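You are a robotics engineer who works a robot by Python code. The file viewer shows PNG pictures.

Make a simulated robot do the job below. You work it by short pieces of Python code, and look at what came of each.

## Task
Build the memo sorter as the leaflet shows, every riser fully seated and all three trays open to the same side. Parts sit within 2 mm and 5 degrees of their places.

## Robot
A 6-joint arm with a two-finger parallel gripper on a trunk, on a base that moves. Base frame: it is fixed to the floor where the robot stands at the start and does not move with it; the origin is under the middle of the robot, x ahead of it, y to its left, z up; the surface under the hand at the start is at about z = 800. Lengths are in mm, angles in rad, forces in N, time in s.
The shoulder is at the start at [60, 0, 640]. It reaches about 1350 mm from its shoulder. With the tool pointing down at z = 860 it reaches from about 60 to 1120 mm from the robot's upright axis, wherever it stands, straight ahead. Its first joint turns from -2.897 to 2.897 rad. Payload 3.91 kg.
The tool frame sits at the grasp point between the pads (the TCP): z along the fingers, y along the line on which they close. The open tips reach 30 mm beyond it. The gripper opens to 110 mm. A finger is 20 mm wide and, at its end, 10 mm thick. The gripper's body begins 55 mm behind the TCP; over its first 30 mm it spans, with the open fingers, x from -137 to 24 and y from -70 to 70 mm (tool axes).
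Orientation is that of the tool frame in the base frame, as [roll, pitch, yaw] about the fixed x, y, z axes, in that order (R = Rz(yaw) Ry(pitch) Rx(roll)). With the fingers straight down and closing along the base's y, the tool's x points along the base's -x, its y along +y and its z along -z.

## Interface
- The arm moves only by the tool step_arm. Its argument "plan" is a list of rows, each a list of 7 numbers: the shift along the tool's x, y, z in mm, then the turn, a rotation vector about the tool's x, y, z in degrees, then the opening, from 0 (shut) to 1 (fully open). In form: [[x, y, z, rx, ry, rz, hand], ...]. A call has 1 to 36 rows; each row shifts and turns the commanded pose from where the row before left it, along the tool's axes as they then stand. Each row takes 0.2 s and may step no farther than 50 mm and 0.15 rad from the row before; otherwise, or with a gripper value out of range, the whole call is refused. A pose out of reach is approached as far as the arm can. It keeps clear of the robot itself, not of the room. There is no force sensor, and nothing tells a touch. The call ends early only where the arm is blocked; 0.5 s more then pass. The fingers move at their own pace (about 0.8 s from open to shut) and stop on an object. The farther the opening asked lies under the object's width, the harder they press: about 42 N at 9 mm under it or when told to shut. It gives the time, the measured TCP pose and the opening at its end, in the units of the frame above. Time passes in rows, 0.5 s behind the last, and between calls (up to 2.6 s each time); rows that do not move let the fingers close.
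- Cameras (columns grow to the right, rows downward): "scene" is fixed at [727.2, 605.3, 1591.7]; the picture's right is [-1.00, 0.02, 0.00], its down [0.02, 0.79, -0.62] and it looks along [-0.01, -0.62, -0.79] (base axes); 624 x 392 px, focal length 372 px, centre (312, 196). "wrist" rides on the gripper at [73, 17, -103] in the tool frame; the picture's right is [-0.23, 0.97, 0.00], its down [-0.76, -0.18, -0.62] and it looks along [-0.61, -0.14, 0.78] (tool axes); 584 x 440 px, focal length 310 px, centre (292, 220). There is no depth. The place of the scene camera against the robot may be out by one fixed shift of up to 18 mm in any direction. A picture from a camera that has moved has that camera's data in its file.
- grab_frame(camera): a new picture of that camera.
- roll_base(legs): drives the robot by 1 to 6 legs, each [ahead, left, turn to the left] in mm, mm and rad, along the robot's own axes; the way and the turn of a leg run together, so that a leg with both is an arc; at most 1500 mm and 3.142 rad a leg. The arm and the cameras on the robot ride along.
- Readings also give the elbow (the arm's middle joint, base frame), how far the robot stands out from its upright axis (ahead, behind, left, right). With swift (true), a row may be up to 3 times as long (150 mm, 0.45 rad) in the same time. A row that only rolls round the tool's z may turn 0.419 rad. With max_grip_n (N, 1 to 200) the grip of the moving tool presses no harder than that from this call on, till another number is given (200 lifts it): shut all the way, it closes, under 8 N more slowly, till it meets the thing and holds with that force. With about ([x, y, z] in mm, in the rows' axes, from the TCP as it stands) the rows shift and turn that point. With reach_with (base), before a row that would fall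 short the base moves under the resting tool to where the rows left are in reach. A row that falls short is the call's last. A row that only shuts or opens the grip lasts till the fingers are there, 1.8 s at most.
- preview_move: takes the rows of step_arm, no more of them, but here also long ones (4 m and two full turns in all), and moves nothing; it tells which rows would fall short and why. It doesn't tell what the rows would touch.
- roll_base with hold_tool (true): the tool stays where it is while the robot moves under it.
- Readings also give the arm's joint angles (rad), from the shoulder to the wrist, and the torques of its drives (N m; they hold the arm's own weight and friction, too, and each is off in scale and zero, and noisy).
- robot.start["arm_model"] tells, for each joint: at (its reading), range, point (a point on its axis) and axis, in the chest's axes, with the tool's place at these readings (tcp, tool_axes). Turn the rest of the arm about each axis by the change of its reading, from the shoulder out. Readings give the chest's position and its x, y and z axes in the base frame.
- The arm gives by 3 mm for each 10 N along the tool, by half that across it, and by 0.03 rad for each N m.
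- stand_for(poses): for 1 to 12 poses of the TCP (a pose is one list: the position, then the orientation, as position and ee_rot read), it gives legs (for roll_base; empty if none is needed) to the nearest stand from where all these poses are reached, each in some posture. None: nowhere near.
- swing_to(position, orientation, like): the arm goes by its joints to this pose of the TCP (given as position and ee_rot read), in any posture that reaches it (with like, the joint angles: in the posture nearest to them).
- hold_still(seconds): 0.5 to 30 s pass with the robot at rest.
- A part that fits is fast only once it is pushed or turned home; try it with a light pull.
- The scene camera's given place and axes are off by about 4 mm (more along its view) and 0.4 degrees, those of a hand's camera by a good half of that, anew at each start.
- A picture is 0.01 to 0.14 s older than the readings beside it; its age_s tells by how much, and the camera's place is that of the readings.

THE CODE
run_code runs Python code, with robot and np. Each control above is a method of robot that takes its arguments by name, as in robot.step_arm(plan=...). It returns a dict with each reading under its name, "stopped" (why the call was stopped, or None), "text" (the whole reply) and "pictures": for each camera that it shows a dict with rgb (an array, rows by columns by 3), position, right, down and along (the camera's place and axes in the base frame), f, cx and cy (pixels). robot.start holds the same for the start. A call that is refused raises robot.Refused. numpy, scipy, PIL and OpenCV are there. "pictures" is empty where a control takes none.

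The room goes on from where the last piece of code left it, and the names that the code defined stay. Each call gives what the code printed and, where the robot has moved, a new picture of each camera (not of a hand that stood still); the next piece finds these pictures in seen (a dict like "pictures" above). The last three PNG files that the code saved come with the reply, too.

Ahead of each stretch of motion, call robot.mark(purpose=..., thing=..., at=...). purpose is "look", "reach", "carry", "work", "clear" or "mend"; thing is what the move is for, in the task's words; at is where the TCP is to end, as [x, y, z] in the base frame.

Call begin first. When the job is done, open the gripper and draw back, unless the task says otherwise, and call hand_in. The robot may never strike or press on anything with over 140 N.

Request:
begin()

```text
The code runs in /workdir/runs/start0.
time_s: 0.0
position: [533.5, -259.7, 1080.2]
ee_rot: [-3.141, -0.002, -3.14]
grip_width: 109.9
joint angles: [0.503, -0.093, 0.0, 1.655, 0.0, 1.58, -0.503]
joint torques: [0.1, -18.87, 0.43, -21.39, 0.17, -0.12, -0.07]
elbow: [51.8, 3.4, 1235.1]
robot x, y, heading: [0.3, 1.2, 0.004]
stands out: [673.0, 305.0, 305.0, 330.0]
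chest position: [61.1, 0.1, 640.3]
chest axes: [[1.0, 0.0, -0.0024], [0.0, 1.0, 0.0008], [0.0024, -0.0008, 1.0]]
at 0 s; pictures: scene, wrist
```

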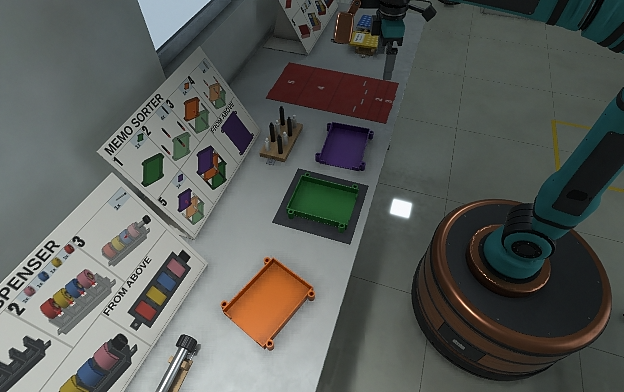

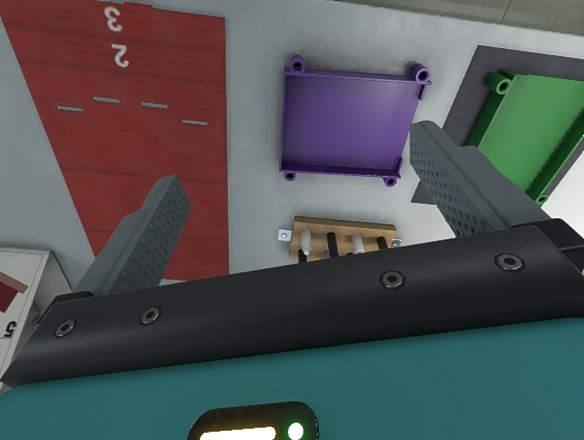

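```python
from PIL import Image
import cv2
print(robot.start.keys())
for k,v in robot.start.items():
    if k!='pictures': print(k, v)
for c,p in robot.start['pictures'].items():
    print(c,{k:v for k,v in p.items() if k!='rgb'})
def crop(p,box,s,name):
    im=Image.fromarray(p['rgb'] if isinstance(p,dict) else p).crop(box)
    im=im.resize((int(im.width*s),int(im.height*s)),Image.BICUBIC); im.save(name)
S=robot.start['pictures']
crop(S['scene'],(90,40,270,245),6,'a.png')
crop(S['scene'],(200,90,400,360),4,'b.png')
crop(S['wrist'],(260,30,584,280),4,'c.png')
```

```text
dict_keys(['stopped', 'text', 'time_s', 'position', 'ee_rot', 'grip_width', 'joint angles', 'joint torques', 'elbow', 'robot x, y, heading', 'stands out', 'chest position', 'chest axes', 'pictures', 'arm_model'])
stopped None
text time_s: 0.0
position: [533.5, -259.7, 1080.2]
ee_rot: [-3.141, -0.002, -3.14]
grip_width: 109.9
joint angles: [0.503, -0.093, 0.0, 1.655, 0.0, 1.58, -0.503]
joint torques: [0.1, -18.87, 0.43, -21.39, 0.17, -0.12, -0.07]
elbow: [51.8, 3.4, 1235.1]
robot x, y, heading: [0.3, 1.2, 0.004]
stands out: [673.0, 305.0, 305.0, 330.0]
chest position: [61.1, 0.1, 640.3]
chest axes: [[1.0, 0.0, -0.0024], [0.0, 1.0, 0.0008], [0.0024, -0.0008, 1.0]]
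time_s 0.0
position [533.5, -259.7, 1080.2]
ee_rot [-3.141, -0.002, -3.14]
grip_width 109.9
joint angles [0.503, -0.093, 0.0, 1.655, 0.0, 1.58, -0.503]
joint torques [0.1, -18.87, 0.43, -21.39, 0.17, -0.12, -0.07]
elbow [51.8, 3.4, 1235.1]
robot x, y, heading [0.3, 1.2, 0.004]
stands out [673.0, 305.0, 305.0, 330.0]
chest position [61.1, 0.1, 640.3]
chest axes [[1.0, 0.0, -0.0024], [0.0, 1.0, 0.0008], [0.0024, -0.0008, 1.0]]
arm_model {'at': [0.50265, -0.09285, 0.0, 1.65405, 0.00052, 1.57917, -0.50265], 'range': [[-2.86234, 2.86234], [-1.46608, 2.05949], [0.0, 0.0], [0.03491, 2.56563], [-2.86234, 2.86234], [-2.00713, 2.00713], [-3.00197, 3.00197]], 'point': [[-1.2, 0.4, -149.3], [-1.5, 0.5, 0.7], [-16.4, 8.6, 177.7], [-10.7, 5.2, 595.2], [142.2, -78.9, 643.5], [468.3, -258.1, 648.0], [468.5, -258.2, 578.0]], 'axis': [[0.0024, -0.0008, -1.0], [0.4817, 0.8763, 0.0005], [0.0, 0.0, 0.0], [0.4817, 0.8763, 0.0005], [0.8762, -0.4817, 0.012], [0.4817, 0.8763, 0.001], [0.0036, -0.0008, -1.0]], 'slides': [False, False, False, False, False, False, False], 'tcp': [469.0, -258.3, 443.0], 'tool_axes': [[-1.0, 0.0, -0.0036], [0.0, 1.0, -0.0008], [0.0036, -0.0008, -1.0]]}
scene {'position': array([ 727.2,  605.3, 1591.7]), 'right': array([-0.9998,  0.0199,  0.    ]), 'down': array([ 0.0157,  0.7866, -0.6173]), 'along': array([-0.0123, -0.6172, -0.7867]), 'f': 372.2, 'cx': 312.0, 'cy': 196.0, 'age_s': 0.094}
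wrist {'position': array([ 462.2, -242.6, 1179.7]), 'right': array([2.279e-01, 9.737e-01, 5.000e-04]), 'down': array([ 0.763 , -0.1788,  0.6211]), 'along': array([ 0.6048, -0.1412, -0.7838]), 'f': 310.0, 'cx': 292.0, 'cy': 220.0, 'age_s': 0.087}
at 0 s; pictures: a.png, b.png, c.png
```

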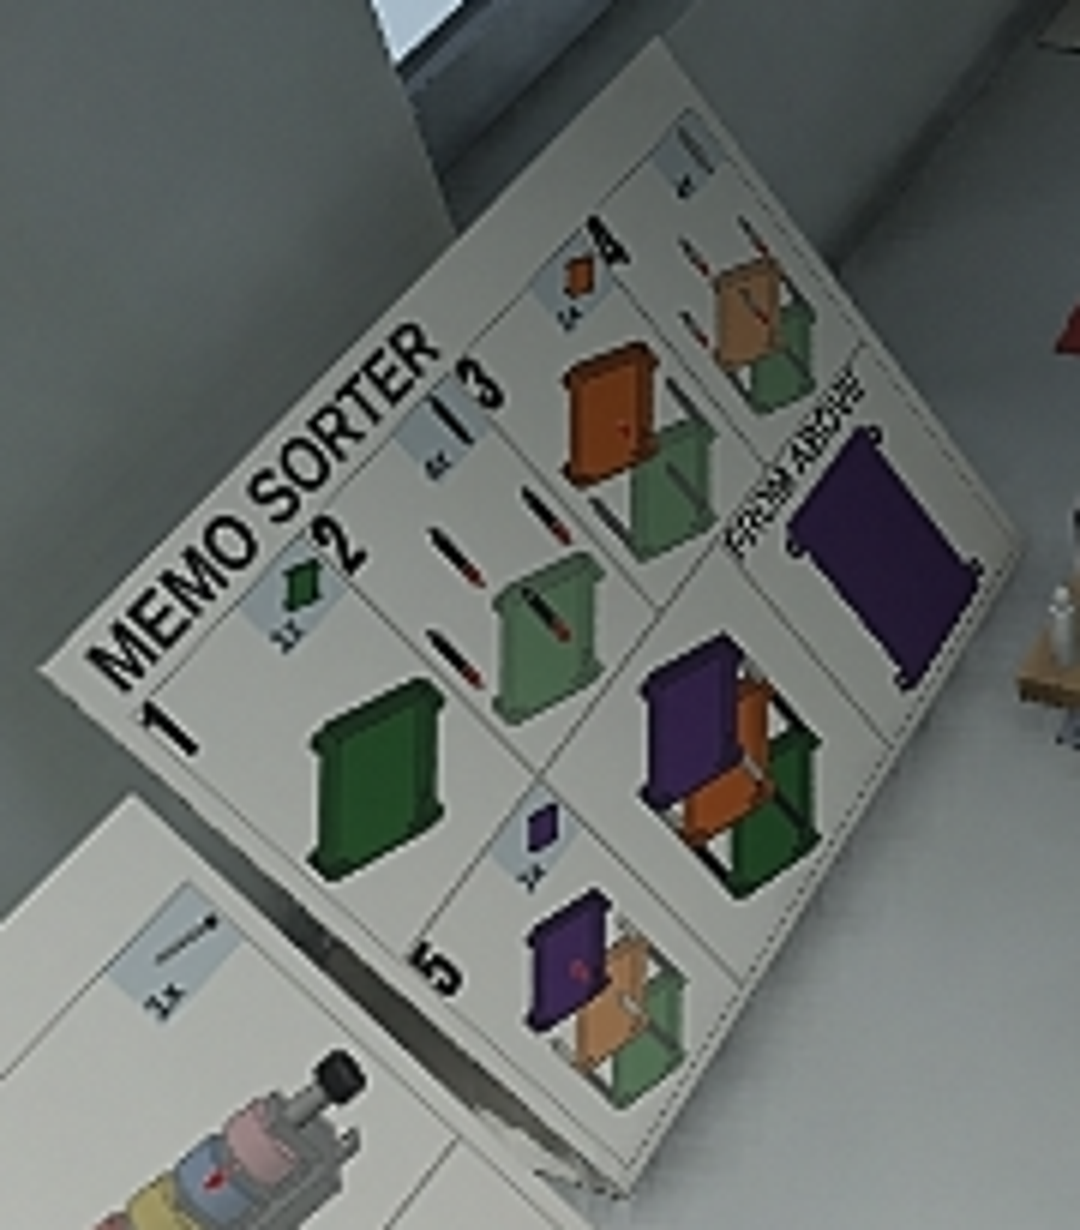

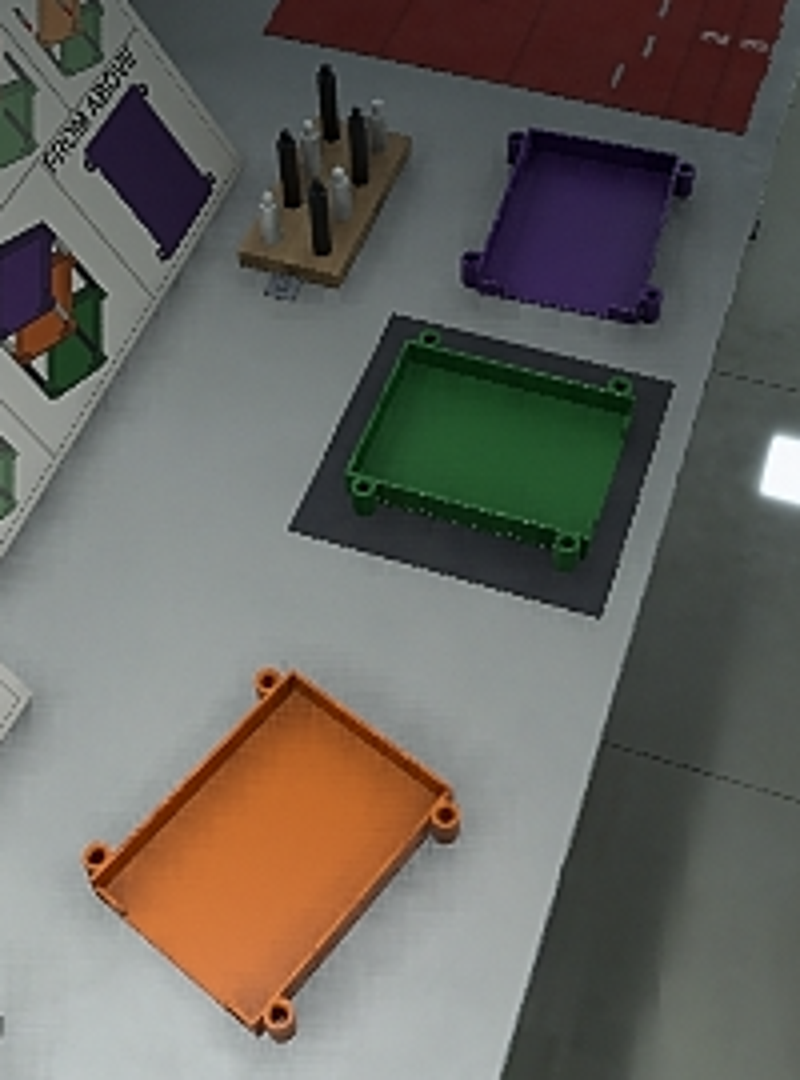

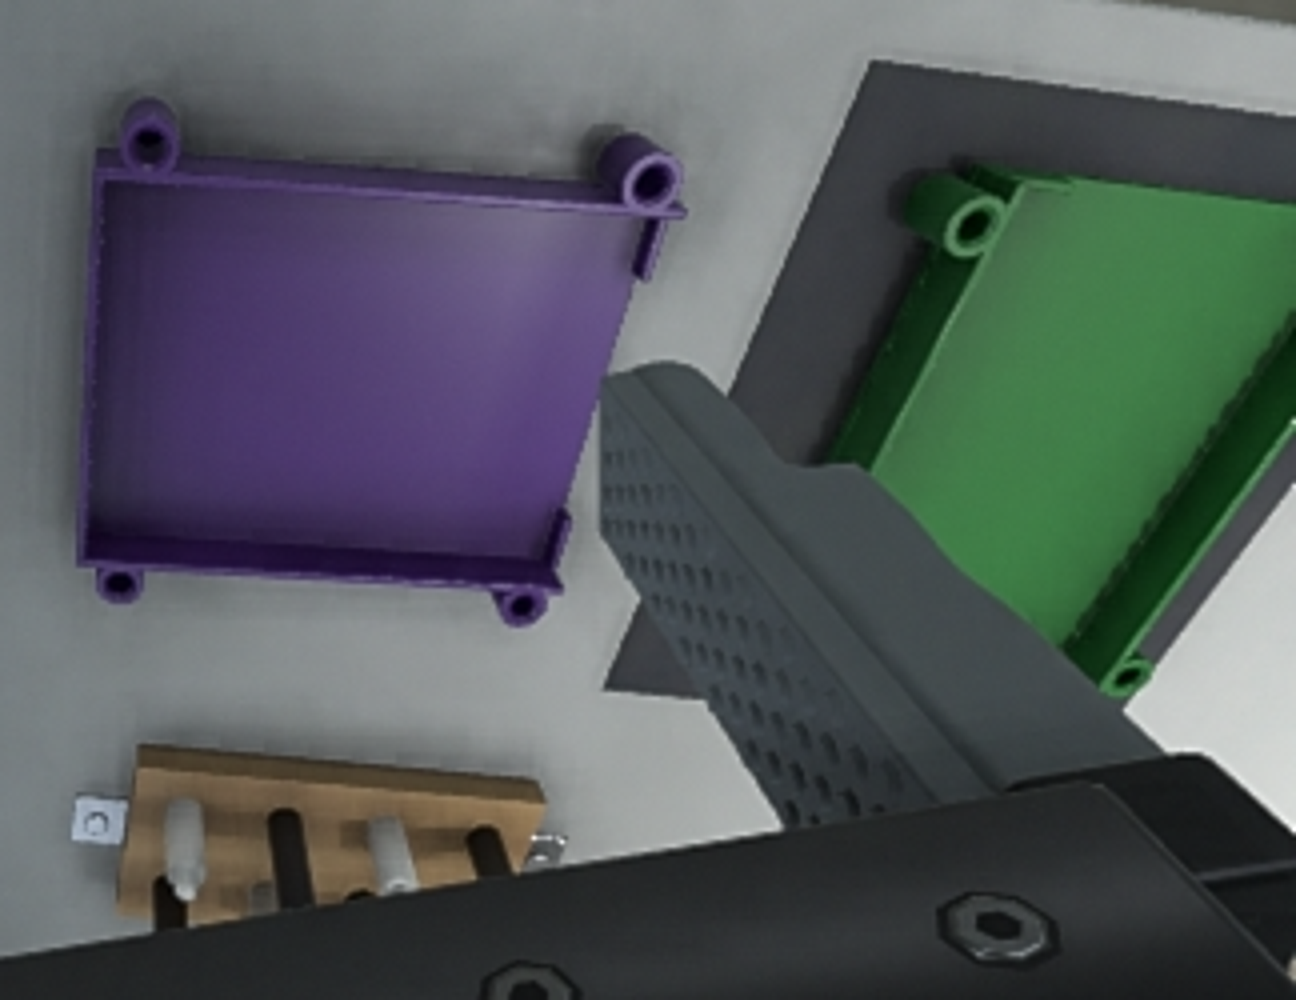

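```python
from scipy.spatial.transform import Rotation as Rot
def grab(c,n=6):
    ps=[robot.grab_frame(camera=c) for _ in range(n)]
    ps=[(p['pictures'][c] if 'pictures' in p else p) for p in ps]
    q=dict(ps[0]); q['rgb']=np.clip(np.mean([p['rgb'].astype(float) for p in ps],0)+.5,0,255).astype(np.uint8)
    q['sd']=np.std([p['rgb'].astype(float) for p in ps],0).mean()
    return q
sc0=grab('scene',10); wr0=grab('wrist',10)
print(sc0['sd'],wr0['sd'], sc0['position'], wr0['position'])
def ray(p,u,v):
    d=np.array(p['along'])+np.array(p['right'])*(u-p['cx'])/p['f']+np.array(p['down'])*(v-p['cy'])/p['f']
    return d/np.linalg.norm(d)
def onz(p,u,v,z):
    d=ray(p,u,v); o=np.array(p['position']); return o+d*(z-o[2])/d[2]
def proj(p,X):
    X=np.asarray(X,float)-np.array(p['position'])
    w=X@np.array(p['along'])
    return np.stack([p['cx']+p['f']*(X@np.array(p['right']))/w, p['cy']+p['f']*(X@np.array(p['down']))/w],-1)
src=np.float32([[90+40/6,40+668/6],[90+660/6,40+36/6],[90+1026/6,40+545/6],[90+632/6,40+1195/6]])-0.5
dst=np.float32([[0,0],[1400,0],[1400,1000],[0,1000]])
H=cv2.getPerspectiveTransform(src,dst)
Image.fromarray(cv2.warpPerspective(sc0['rgb'],H,(1400,1000),flags=cv2.INTER_LANCZOS4)).save('a.png')
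def ortho(p,x0,x1,y0,y1,z,s,name=None):
    # rows: x descending (top = far), cols: y descending
    xs=np.arange(x1,x0,-1/s); ys=np.arange(y1,y0,-1/s)
    X,Y=np.meshgrid(xs,ys,indexing='ij')
    uv=proj(p,np.stack([X,Y,np.full_like(X,z)],-1)).astype(np.float32)-0.5
    im=cv2.remap(p['rgb'],uv[...,0],uv[...,1],cv2.INTER_CUBIC)
    if name: Image.fromarray(im).save(name)
    return im
ortho(sc0,500,1100,-450,450,800,1.6,'b.png');
ortho(wr0,500,1100,-450,450,800,1.6,'c.png');
```

```text
0.7046088896515572 3.6052416575687047 [ 727.2  605.3 1591.7] [ 462.2 -242.6 1179.7]
at 0 s; pictures: a.png, b.png, c.png
```

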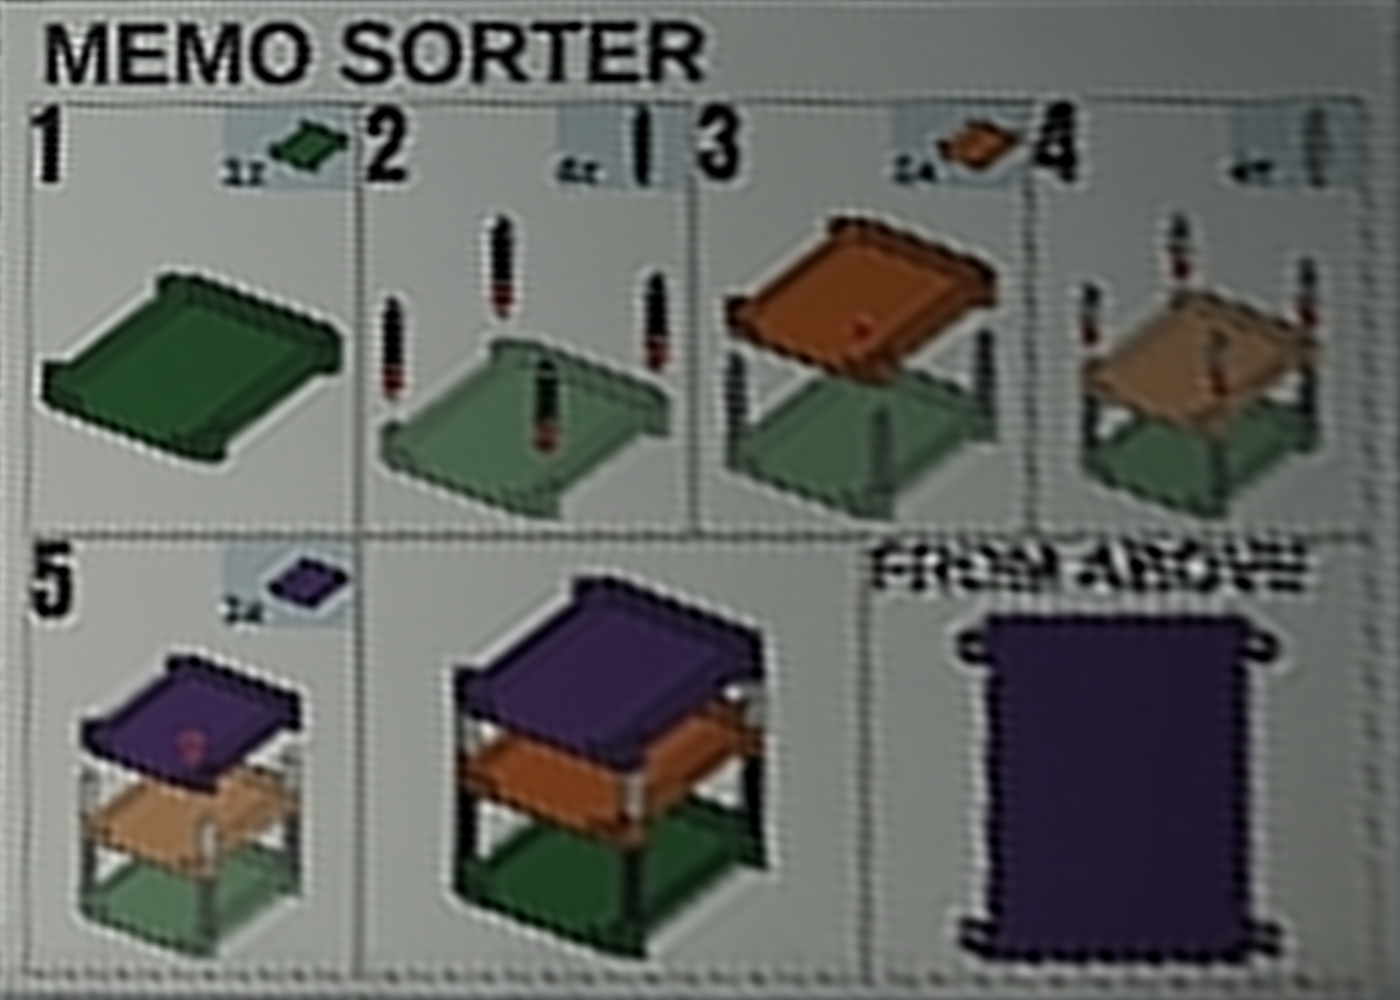

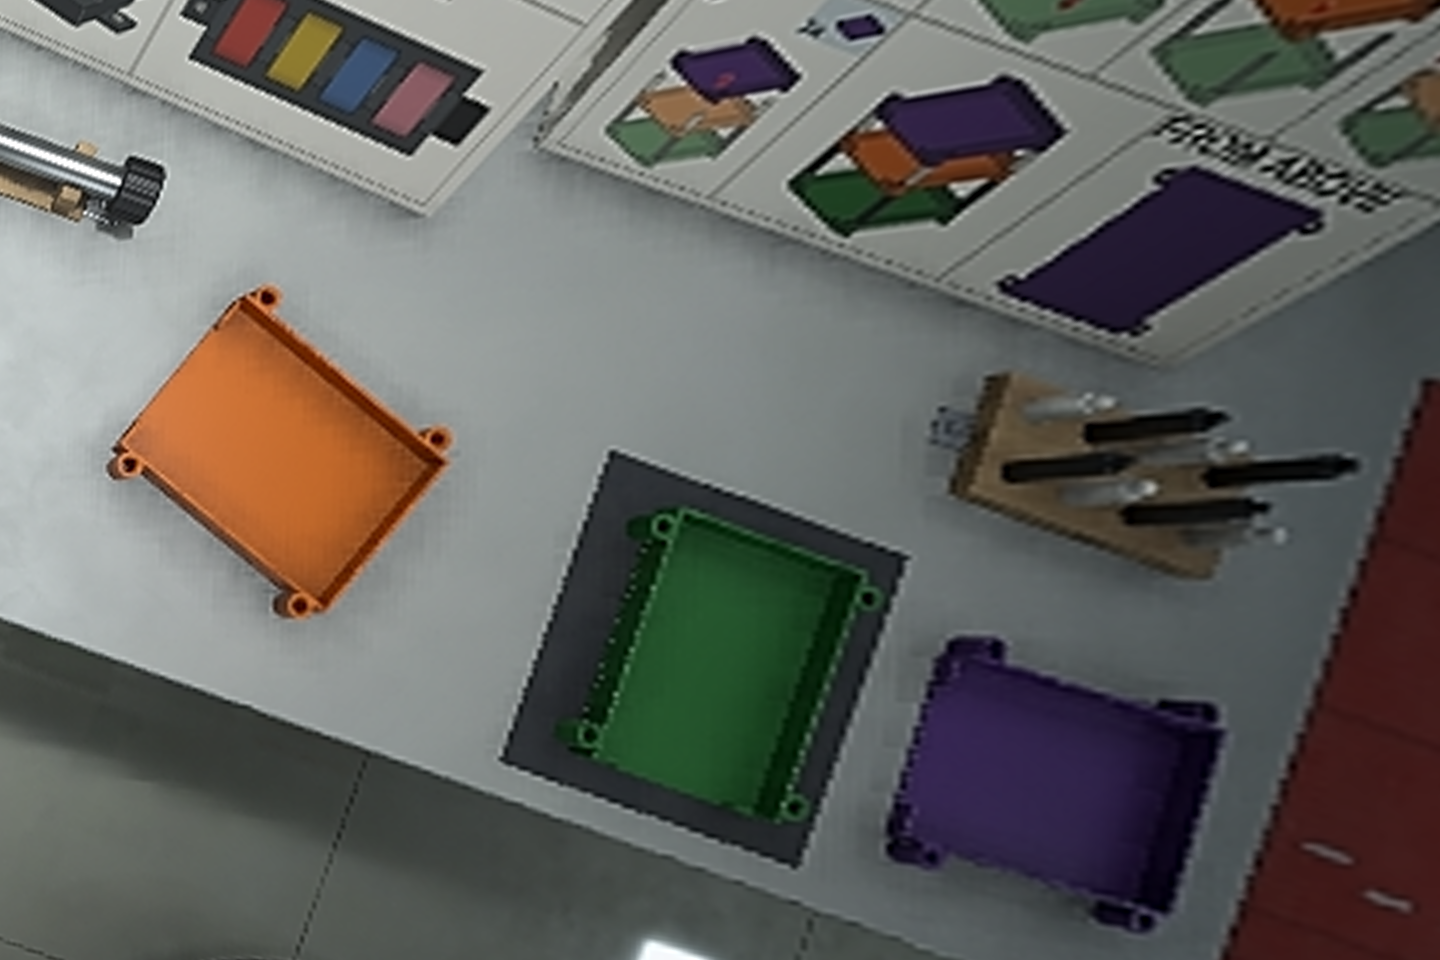

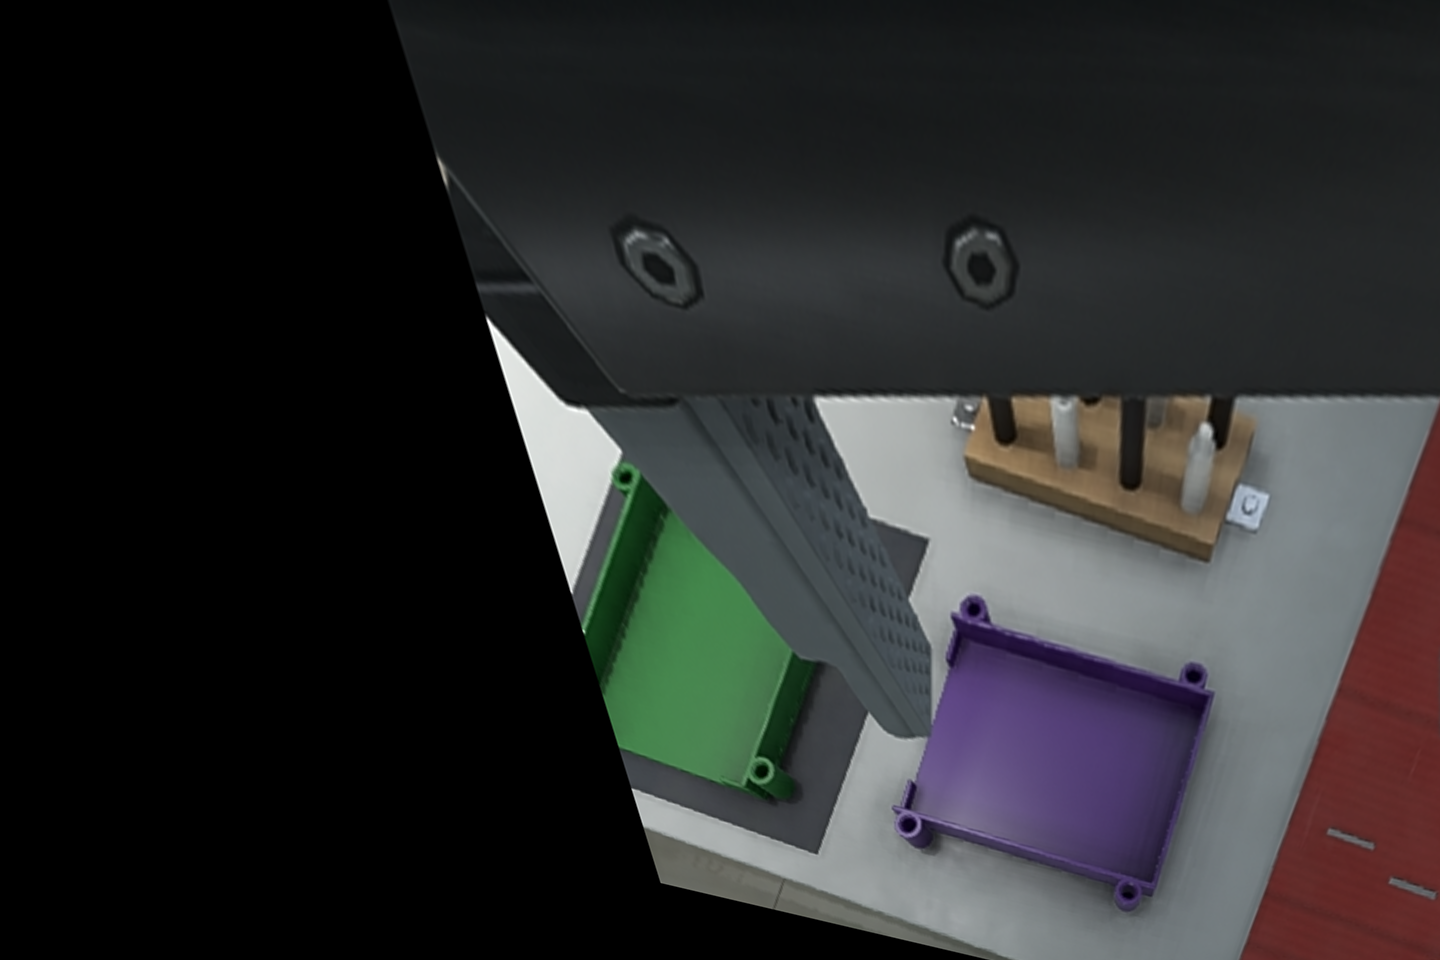

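```python
crop(sc0,(310,0,460,100),8,'a.png')
crop(sc0,(250,95,315,172),14,'b.png')
crop(wr0,(270,200,410,275),9,'c.png')
BL=onz(sc0,195.3,239.2,800); BR=onz(sc0,261,130.8,800)
print(BL,BR,np.linalg.norm(BL-BR))
e=(BR-BL)/np.linalg.norm(BR-BL)
for B,(u,v) in((BL,(96.7,151.3)),(BR,(200,46))):
    d=ray(sc0,u,v);o=sc0['position']; t=((B-o)@e)/(d@e); T=o+t*d; print(T,T-B,np.degrees(np.arctan2(T[2]-B[2],np.hypot(*(T-B)[:2]))))
print(np.degrees(np.arctan2(e[1],e[0])))
```

```text
[1006.67362809  114.47760088  800.        ] [ 869.47710452 -278.75164313  800.        ] 416.4758389516927
[1148.7629713    64.90304807 1059.23511887] [142.08934321 -49.57455281 259.23511887] 59.864293542371335
[1006.97313722 -326.72360346 1058.45280859] [137.49603271 -47.97196032 258.45280859] 60.601054354417215
-109.23372902765489
at 0 s; pictures: a.png, b.png, c.png
```

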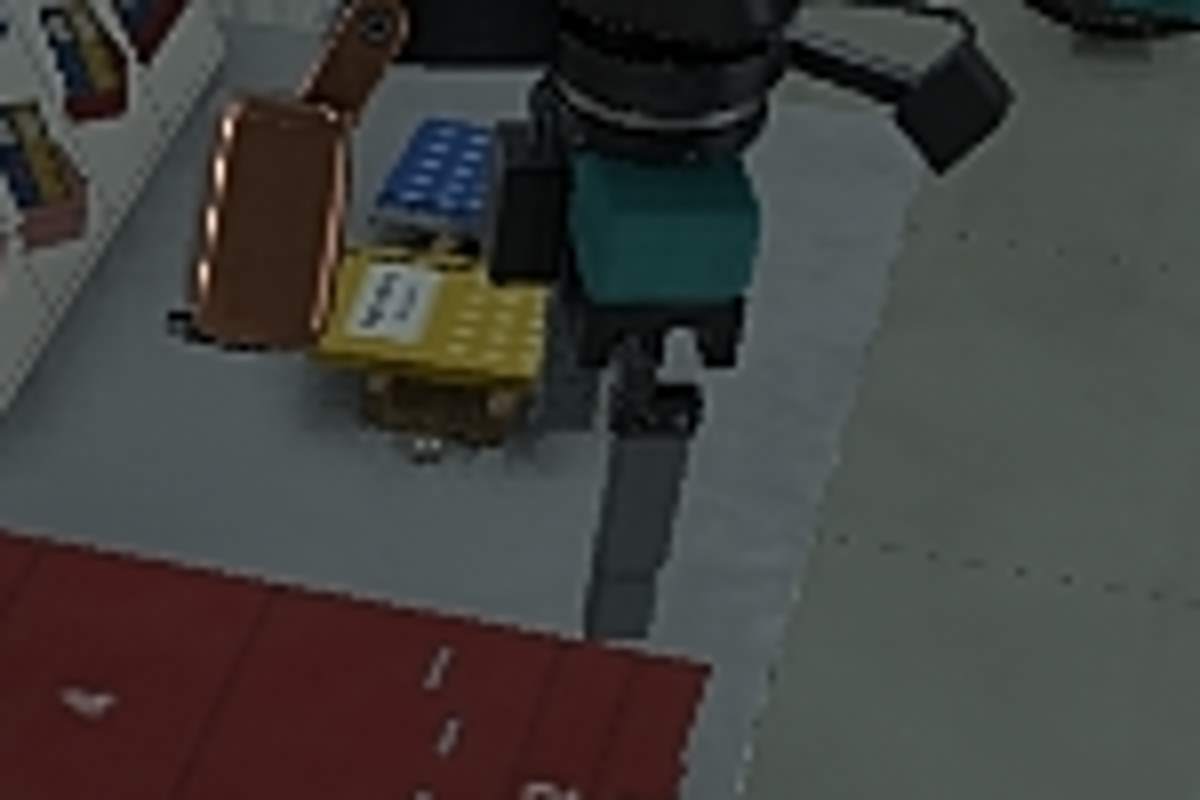

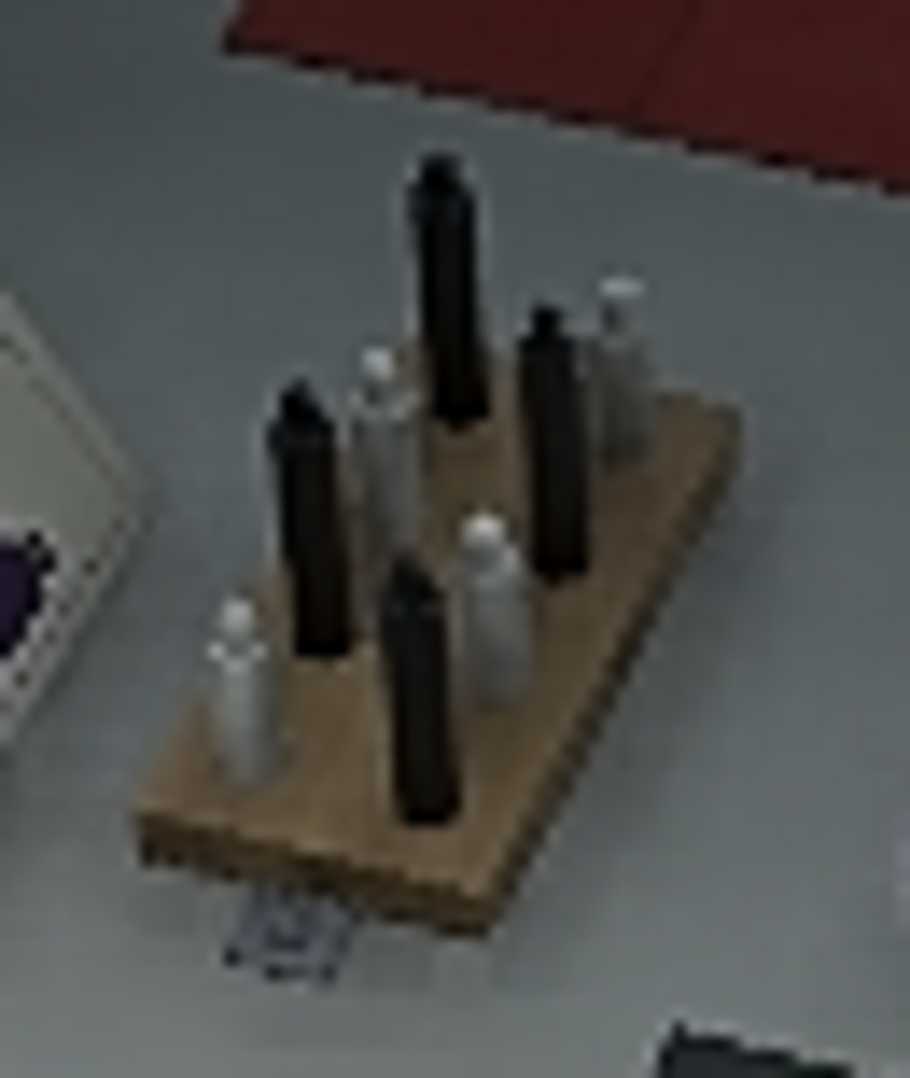

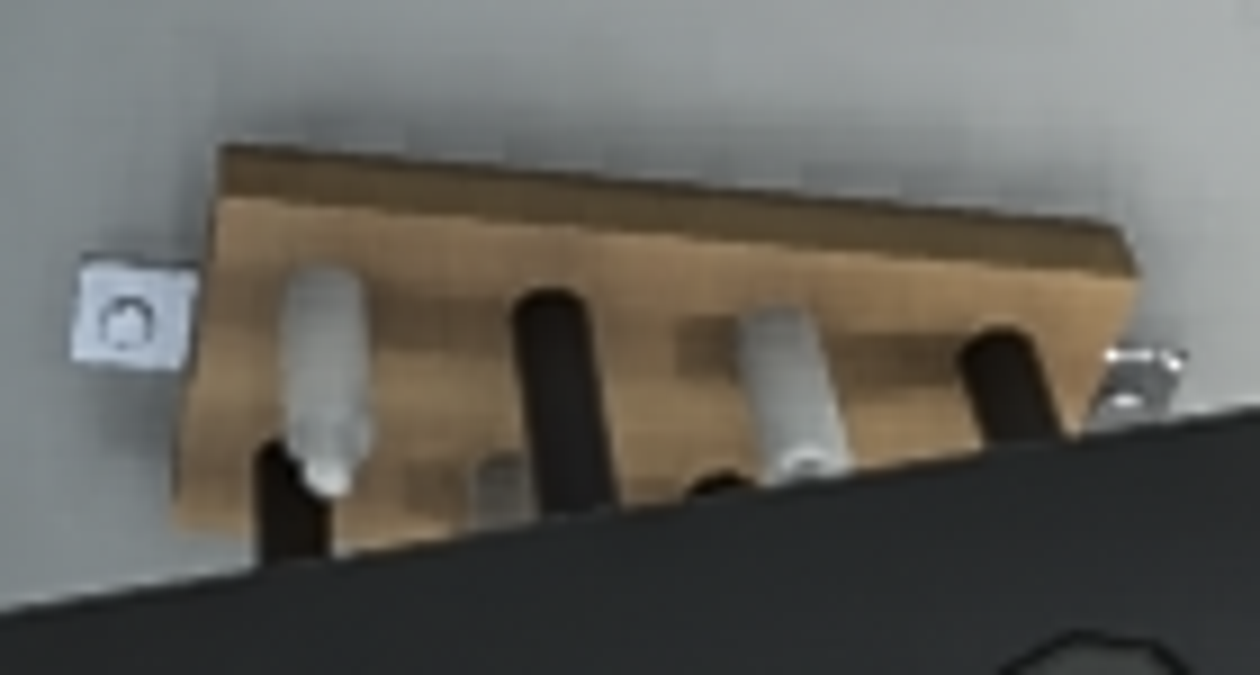

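```python
def Rm(e): return Rot.from_euler('xyz',e).as_matrix()
def Rdown(a):
    a=np.radians(a); return np.array([[np.cos(a),np.sin(a),0],[np.sin(a),-np.cos(a),0],[0,0,-1]]).T
print(np.array(robot.start['position']), Rm(robot.start['ee_rot']).T@(wr0['position']-np.array(robot.start['position'])))
for n,(a,b) in dict(Np4=(325,300),Nb3=(552,320),Np2=(782,340),Nb1=(997,360),Fb4=(290,465),Fp3=(503,480),Fb2=(722,500)).items():
    print(n,onz(wr0,270+a/9,200+b/9,816).round(1))
for n,(a,b,c,d) in dict(Np4=(622,445,620,287),Nb3=(562,565,545,312),Np2=(502,682,484,527),Nb1=(428,808,404,560),Fb4=(462,412,438,162),Fb2=(326,642,297,388),Fp1=(250,768,236,612)).items():
    B=onz(sc0,250+a/14,95+b/14,816); r=ray(sc0,250+c/14,95+d/14); o=sc0['position']
    t=((B-o)[:2]@r[:2])/(r[:2]@r[:2]); print(n,B.round(1),(o+t*r).round(1))
cmd={'p':np.array(robot.start['position'],float),'R':Rm(robot.start['ee_rot']),'h':1.0}
def path_rows(wps,v=45,w=0.13,rnd=40,acc=14,vend=None,start=None):
    """wps: list of (p,R or None,hand or None). smooth path through the corners"""
    s=start or cmd
    P=[s['p']];Rs=[s['R']];Hs=[s['h']]
    for p,R,h in wps:
        P.append(np.array(p,float));Rs.append(Rs[-1] if R is None else R);Hs.append(Hs[-1] if h is None else h)
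    R0=Rs[0]; rv=[Rot.from_matrix(R0.T@R).as_rotvec() for R in Rs]
    k=v/w
    Q=np.array([np.r_[p,r*k,h*1e-3] for p,r,h in zip(P,rv,Hs)])
    def L(d): return np.maximum(np.linalg.norm(d[...,:3],axis=-1),np.linalg.norm(d[...,3:6],axis=-1))
    pts=[Q[0]]
    for i in range(1,len(Q)-1):
        a=Q[i-1]-Q[i];b=Q[i+1]-Q[i]
        r=rnd[i-1] if isinstance(rnd,(list,tuple)) else rnd
        ra=min(r,L(a)*(0.5 if i>1 else 0.9))/L(a); rb=min(r,L(b)*(0.5 if i<len(Q)-2 else 0.9))/L(b)
        for t in np.linspace(0,1,21): pts.append((1-t)**2*(Q[i]+a*ra)+2*t*(1-t)*Q[i]+t*t*(Q[i]+b*rb))
    pts.append(Q[-1]);pts=np.array(pts)
    sl=np.r_[0,np.cumsum(L(np.diff(pts,axis=0))+1e-9)];T=sl[-1]
    n=1
    while True:
        sp=np.array([min(v,acc*(i+1),(vend or acc)+acc*(n-1-i)) for i in range(n)],float)
        if sp.sum()>=T: break
        n+=1
    ss=np.cumsum(sp)/sp.sum()*T
    rows=[];p=P[0].copy();R=R0.copy()
    for x in ss:
        q=np.array([np.interp(x,sl,pts[:,j]) for j in range(7)])
        Rn=R0@Rot.from_rotvec(q[3:6]/k).as_matrix()
        rows.append([float(z) for z in np.r_[R.T@(q[:3]-p),np.degrees(Rot.from_matrix(R.T@Rn).as_rotvec()),np.clip(q[6]*1e3,0,1)]])
        p=q[:3];R=Rn
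    return rows
LOG=[]
def run(rows,tag='',n=6,**kw):
    global last
    r=robot.step_arm(plan=rows,**kw)
    for row in rows:
        cmd['p']=cmd['p']+cmd['R']@np.array(row[:3]); cmd['R']=cmd['R']@Rot.from_rotvec(np.radians(row[3:6])).as_matrix(); cmd['h']=row[6]
    last=r
    e=dict(tag=tag,p=np.array(r['position']),R=Rm(r['ee_rot']),w=r['grip_width'],cp=cmd['p'].copy(),cR=cmd['R'].copy(),tq=np.array(r['joint torques']),q=np.array(r['joint angles']))
    if n: e['im']=grab('wrist',n); e['sc']=grab('scene',2)
    LOG.append(e)
    print(len(LOG)-1,tag,'t',r['time_s'],'stop',r['stopped'],'pos',e['p'],'err',(e['p']-cmd['p']).round(2),'rot err deg',np.degrees(Rot.from_matrix(e['R']@cmd['R'].T).as_rotvec()).round(2),'w',e['w'],'tq',e['tq'])
    if r['stopped']: print(r['text'])
    return e
LOG.append(dict(tag='start',p=cmd['p'].copy(),R=cmd['R'].copy(),w=109.9,cp=cmd['p'].copy(),cR=cmd['R'].copy(),im=wr0,sc=sc0,tq=np.array(robot.start['joint torques']),q=np.array(robot.start['joint angles'])))
RR=Rdown(250.8)
rows=path_rows([((800,-305,990),RR,0.36)])
print(len(rows)); print(robot.preview_move(plan=rows)['text'])
```

```text
[ 533.5 -259.7 1080.2] [ 71.47153253  17.15464701 -99.36743996]
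Np4 [ 773.5 -292.8  816. ]
Nb3 [ 787.  -255.5  816. ]
Np2 [ 800.7 -217.1  816. ]
Nb1 [ 814.  -180.9  816. ]
Fb4 [ 810.7 -306.9  816. ]
Fp3 [ 823.3 -270.   816. ]
Fb2 [ 837.5 -231.8  816. ]
Np4 [ 764.1 -277.2  816. ] [ 762.9 -277.2  860.4]
Nb3 [ 776.8 -238.7  816. ] [ 777.1 -238.7  886.1]
Np2 [ 788.9 -202.7  816. ] [ 790.2 -202.6  860. ]
Nb1 [ 803.5 -165.5  816. ] [ 803.6 -165.4  885.2]
Fb4 [ 799.9 -288.9  816. ] [ 800.7 -288.8  885.2]
Fb2 [ 826.9 -215.7  816. ] [ 827.  -215.6  886.4]
Fp1 [ 841.2 -177.9  816. ] [ 839.9 -178.1  860.1]
12
every row is in reach
at 0 s; pictures: scene, wrist
```

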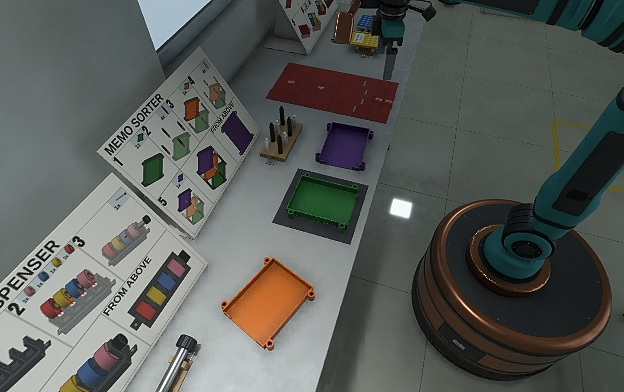

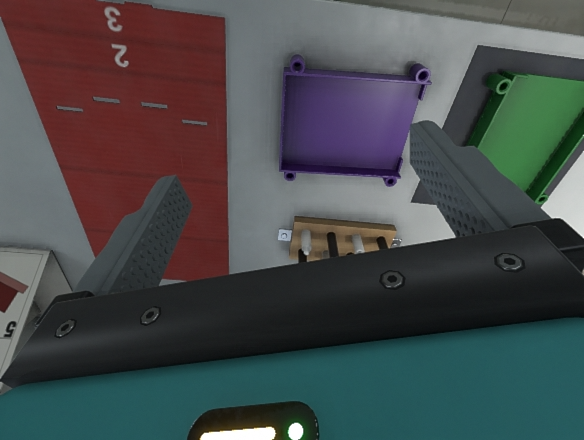

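```python
robot.mark(purpose='reach',thing='first black riser',at=[811,-307,890])
e=run(path_rows([((806,-306,975),RR,0.40)]),'above Fb4')
def camoff(e): 
    p=e['im']; return (e['R'].T@(p['position']-e['p'])).round(2), (e['R'].T@np.array([p['right'],p['down'],p['along']]).T).T.round(4)
print(camoff(LOG[0]),camoff(e))
crop(e['im'],(0,0,584,440),2.5,'a.png')
```

```text
1 above Fb4 t 4.0 stop None pos [ 806.4 -307.   976.1] err [ 0.4 -1.   1.1] rot err deg [ 0.07  0.01 -0.18] w 44.2 tq [-1.300e-01 -4.379e+01  2.500e-01 -2.112e+01  2.200e-01  1.800e-01
 -2.000e-02]
(array([ 71.47,  17.15, -99.37]), array([[-0.2294,  0.9733, -0.0015],
       [-0.7615, -0.1804, -0.6225],
       [-0.6061, -0.1417,  0.7827]])) (array([ 71.9 ,  18.2 , -99.86]), array([[-2.299e-01,  9.732e-01,  5.000e-04],
       [-7.606e-01, -1.794e-01, -6.239e-01],
       [-6.070e-01, -1.438e-01,  7.815e-01]]))
at 4 s; pictures: scene, wrist, a.png
```

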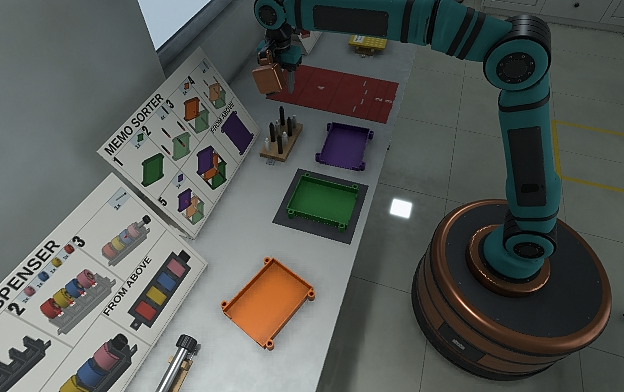

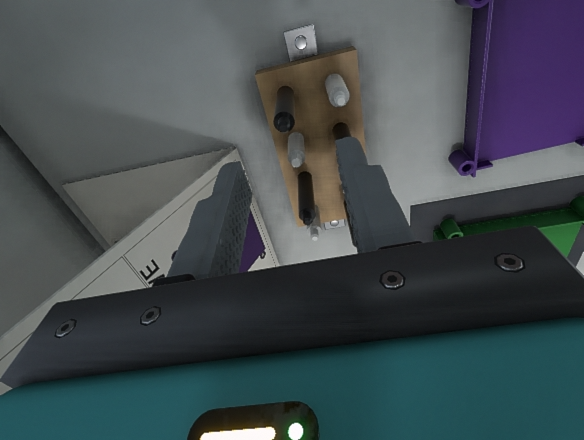

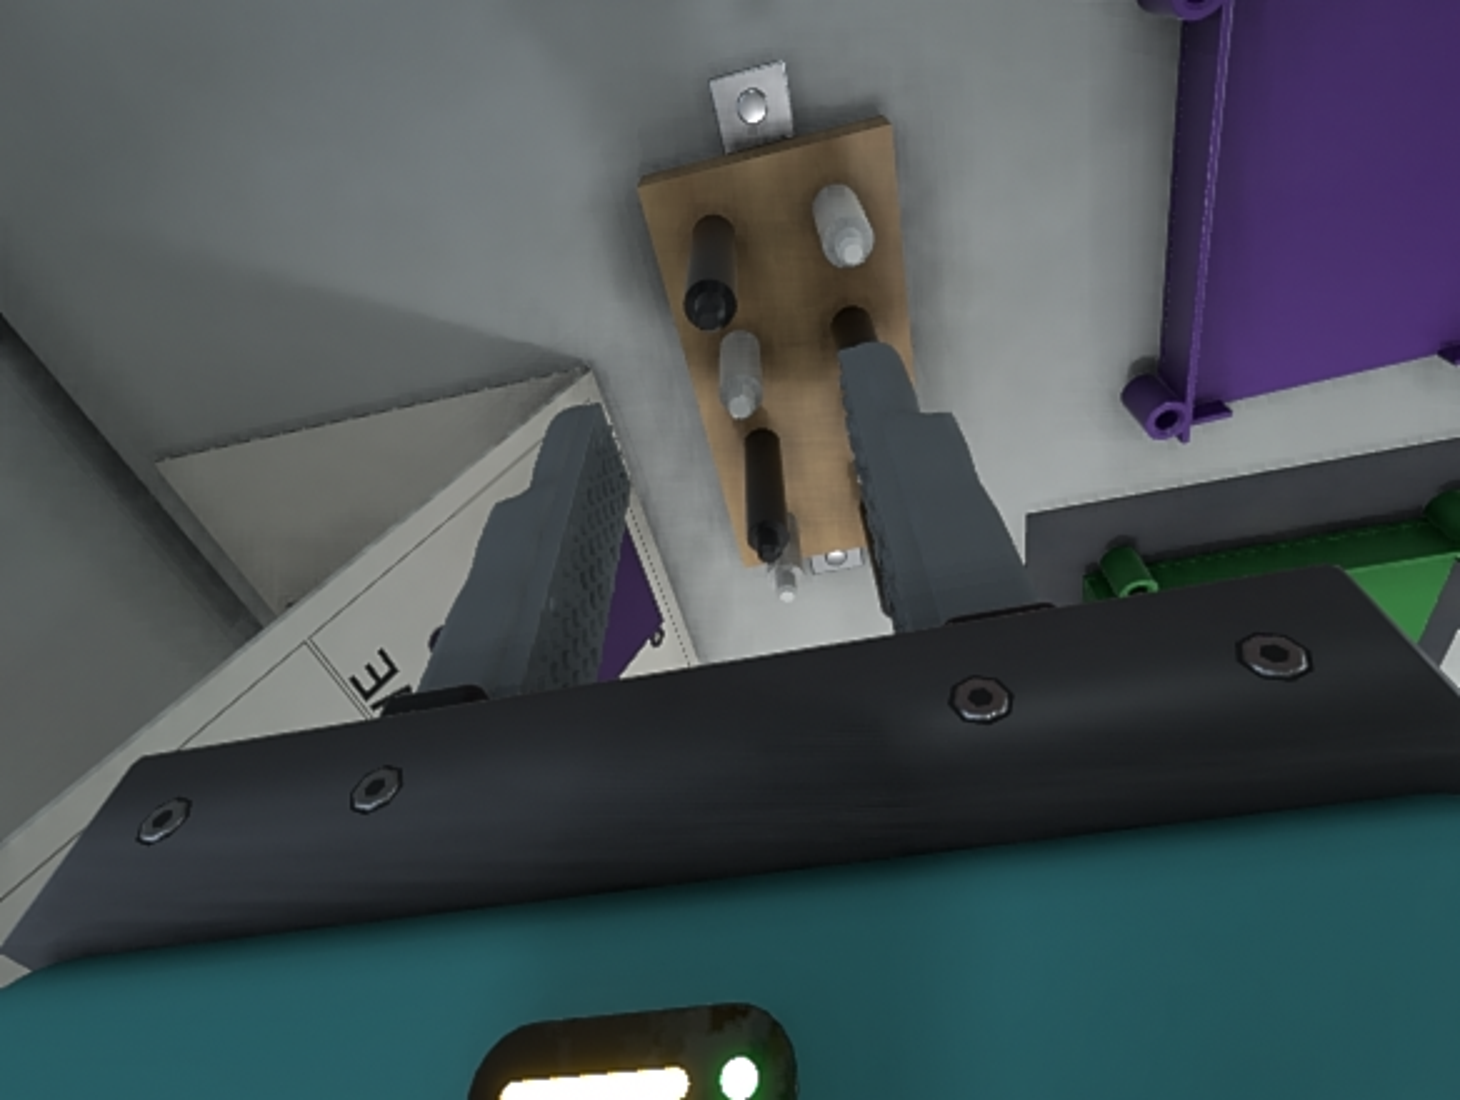

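```python
def tri(obs):
    A=np.zeros((3,3));b=np.zeros(3)
    for p,u,v in obs:
        d=ray(p,u,v);M=np.eye(3)-np.outer(d,d);A+=M;b+=M@p['position']
    X=np.linalg.solve(A,b)
    return X,[ (proj(p,X)-[u,v]).round(2).tolist() for p,u,v in obs]
w1=LOG[1]['im']
C={'screw':((284.1,235.8),(300.8,42)),'rackNR':((294.2,222),(355.6,50)),'rackFR':((289.1,258),(256,74.4)),'phole':((390.3,181.5),(467.2,167.6)),'mat':((411,202.3),(411.2,205.6)),'Np4':((306.3,253.1),(340.4,100.8))}
for k,(a,b) in C.items():
    X,r=tri([(wr0,*a),(w1,*b)]);print(k,X.round(1),r)
def gam(p,g=0.6): return (255*(p['rgb']/255.)**g).astype(np.uint8)
crop(gam(w1),(250,40,370,170),9,'a.png')
print(onz(w1,709/2.5,302/2.5,886))
```

```text
screw [ 782.2 -330.   802.7] [[0.24, 0.03], [-0.05, -0.67]]
rackNR [ 749.4 -305.4  814. ] [[0.54, 0.14], [-0.0, -1.39]]
rackFR [ 823.1 -331.5  813.2] [[0.21, 0.03], [-0.07, -0.58]]
phole [ 704.9 -163.2  821.7] [[0.39, 0.21], [0.08, -0.73]]
mat [ 763.1 -129.9  800.1] [[0.13, 0.08], [0.02, -0.28]]
Np4 [ 774.3 -293.6  858.9] [[0.44, 0.16], [-0.0, -1.15]]
[ 808.90888308 -310.6574327   886.        ]
at 4 s; pictures: a.png
```

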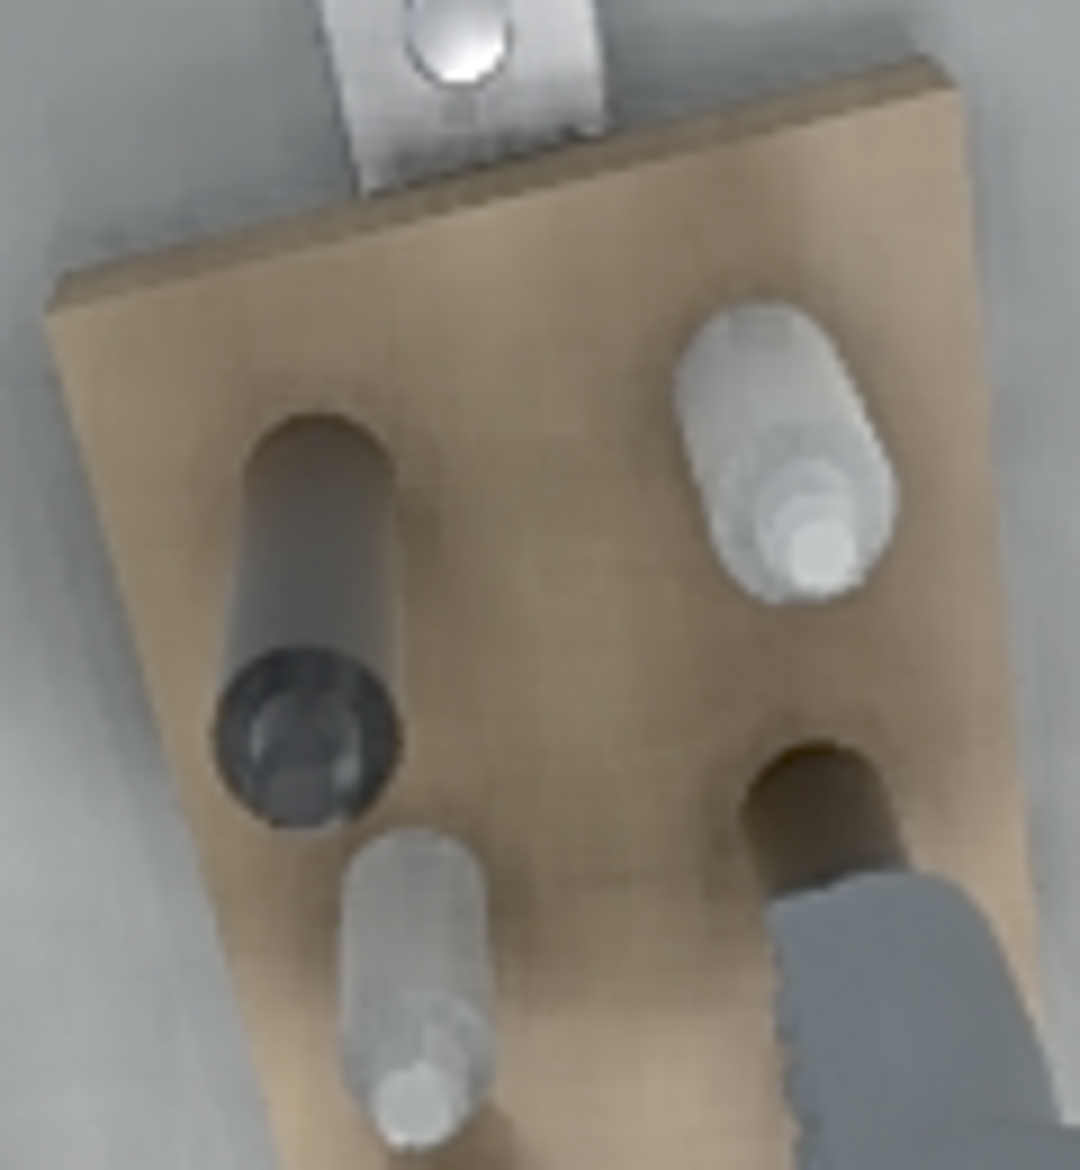

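```python
def tile(items,name,cols=None):
    ims=[]
    for p,box,s in items:
        im=Image.fromarray(p['rgb'] if isinstance(p,dict) else p).crop(box); ims.append(im.resize((int(im.width*s),int(im.height*s)),Image.BICUBIC))
    cols=cols or len(ims); W=max(i.width for i in ims);Hh=max(i.height for i in ims)
    out=Image.new('RGB',(W*cols,Hh*((len(ims)+cols-1)//cols)))
    for k,i in enumerate(ims): out.paste(i,((k%cols)*W,(k//cols)*Hh))
    out.save(name)
tile([(gam(wr0),(140,165,210,235),10),(gam(wr0),(400,110,470,180),10),(gam(w1),(195,150,265,220),10),(gam(w1),(320,125,390,195),10)],'a.png',2)
```

```text
at 4 s; pictures: a.png
```

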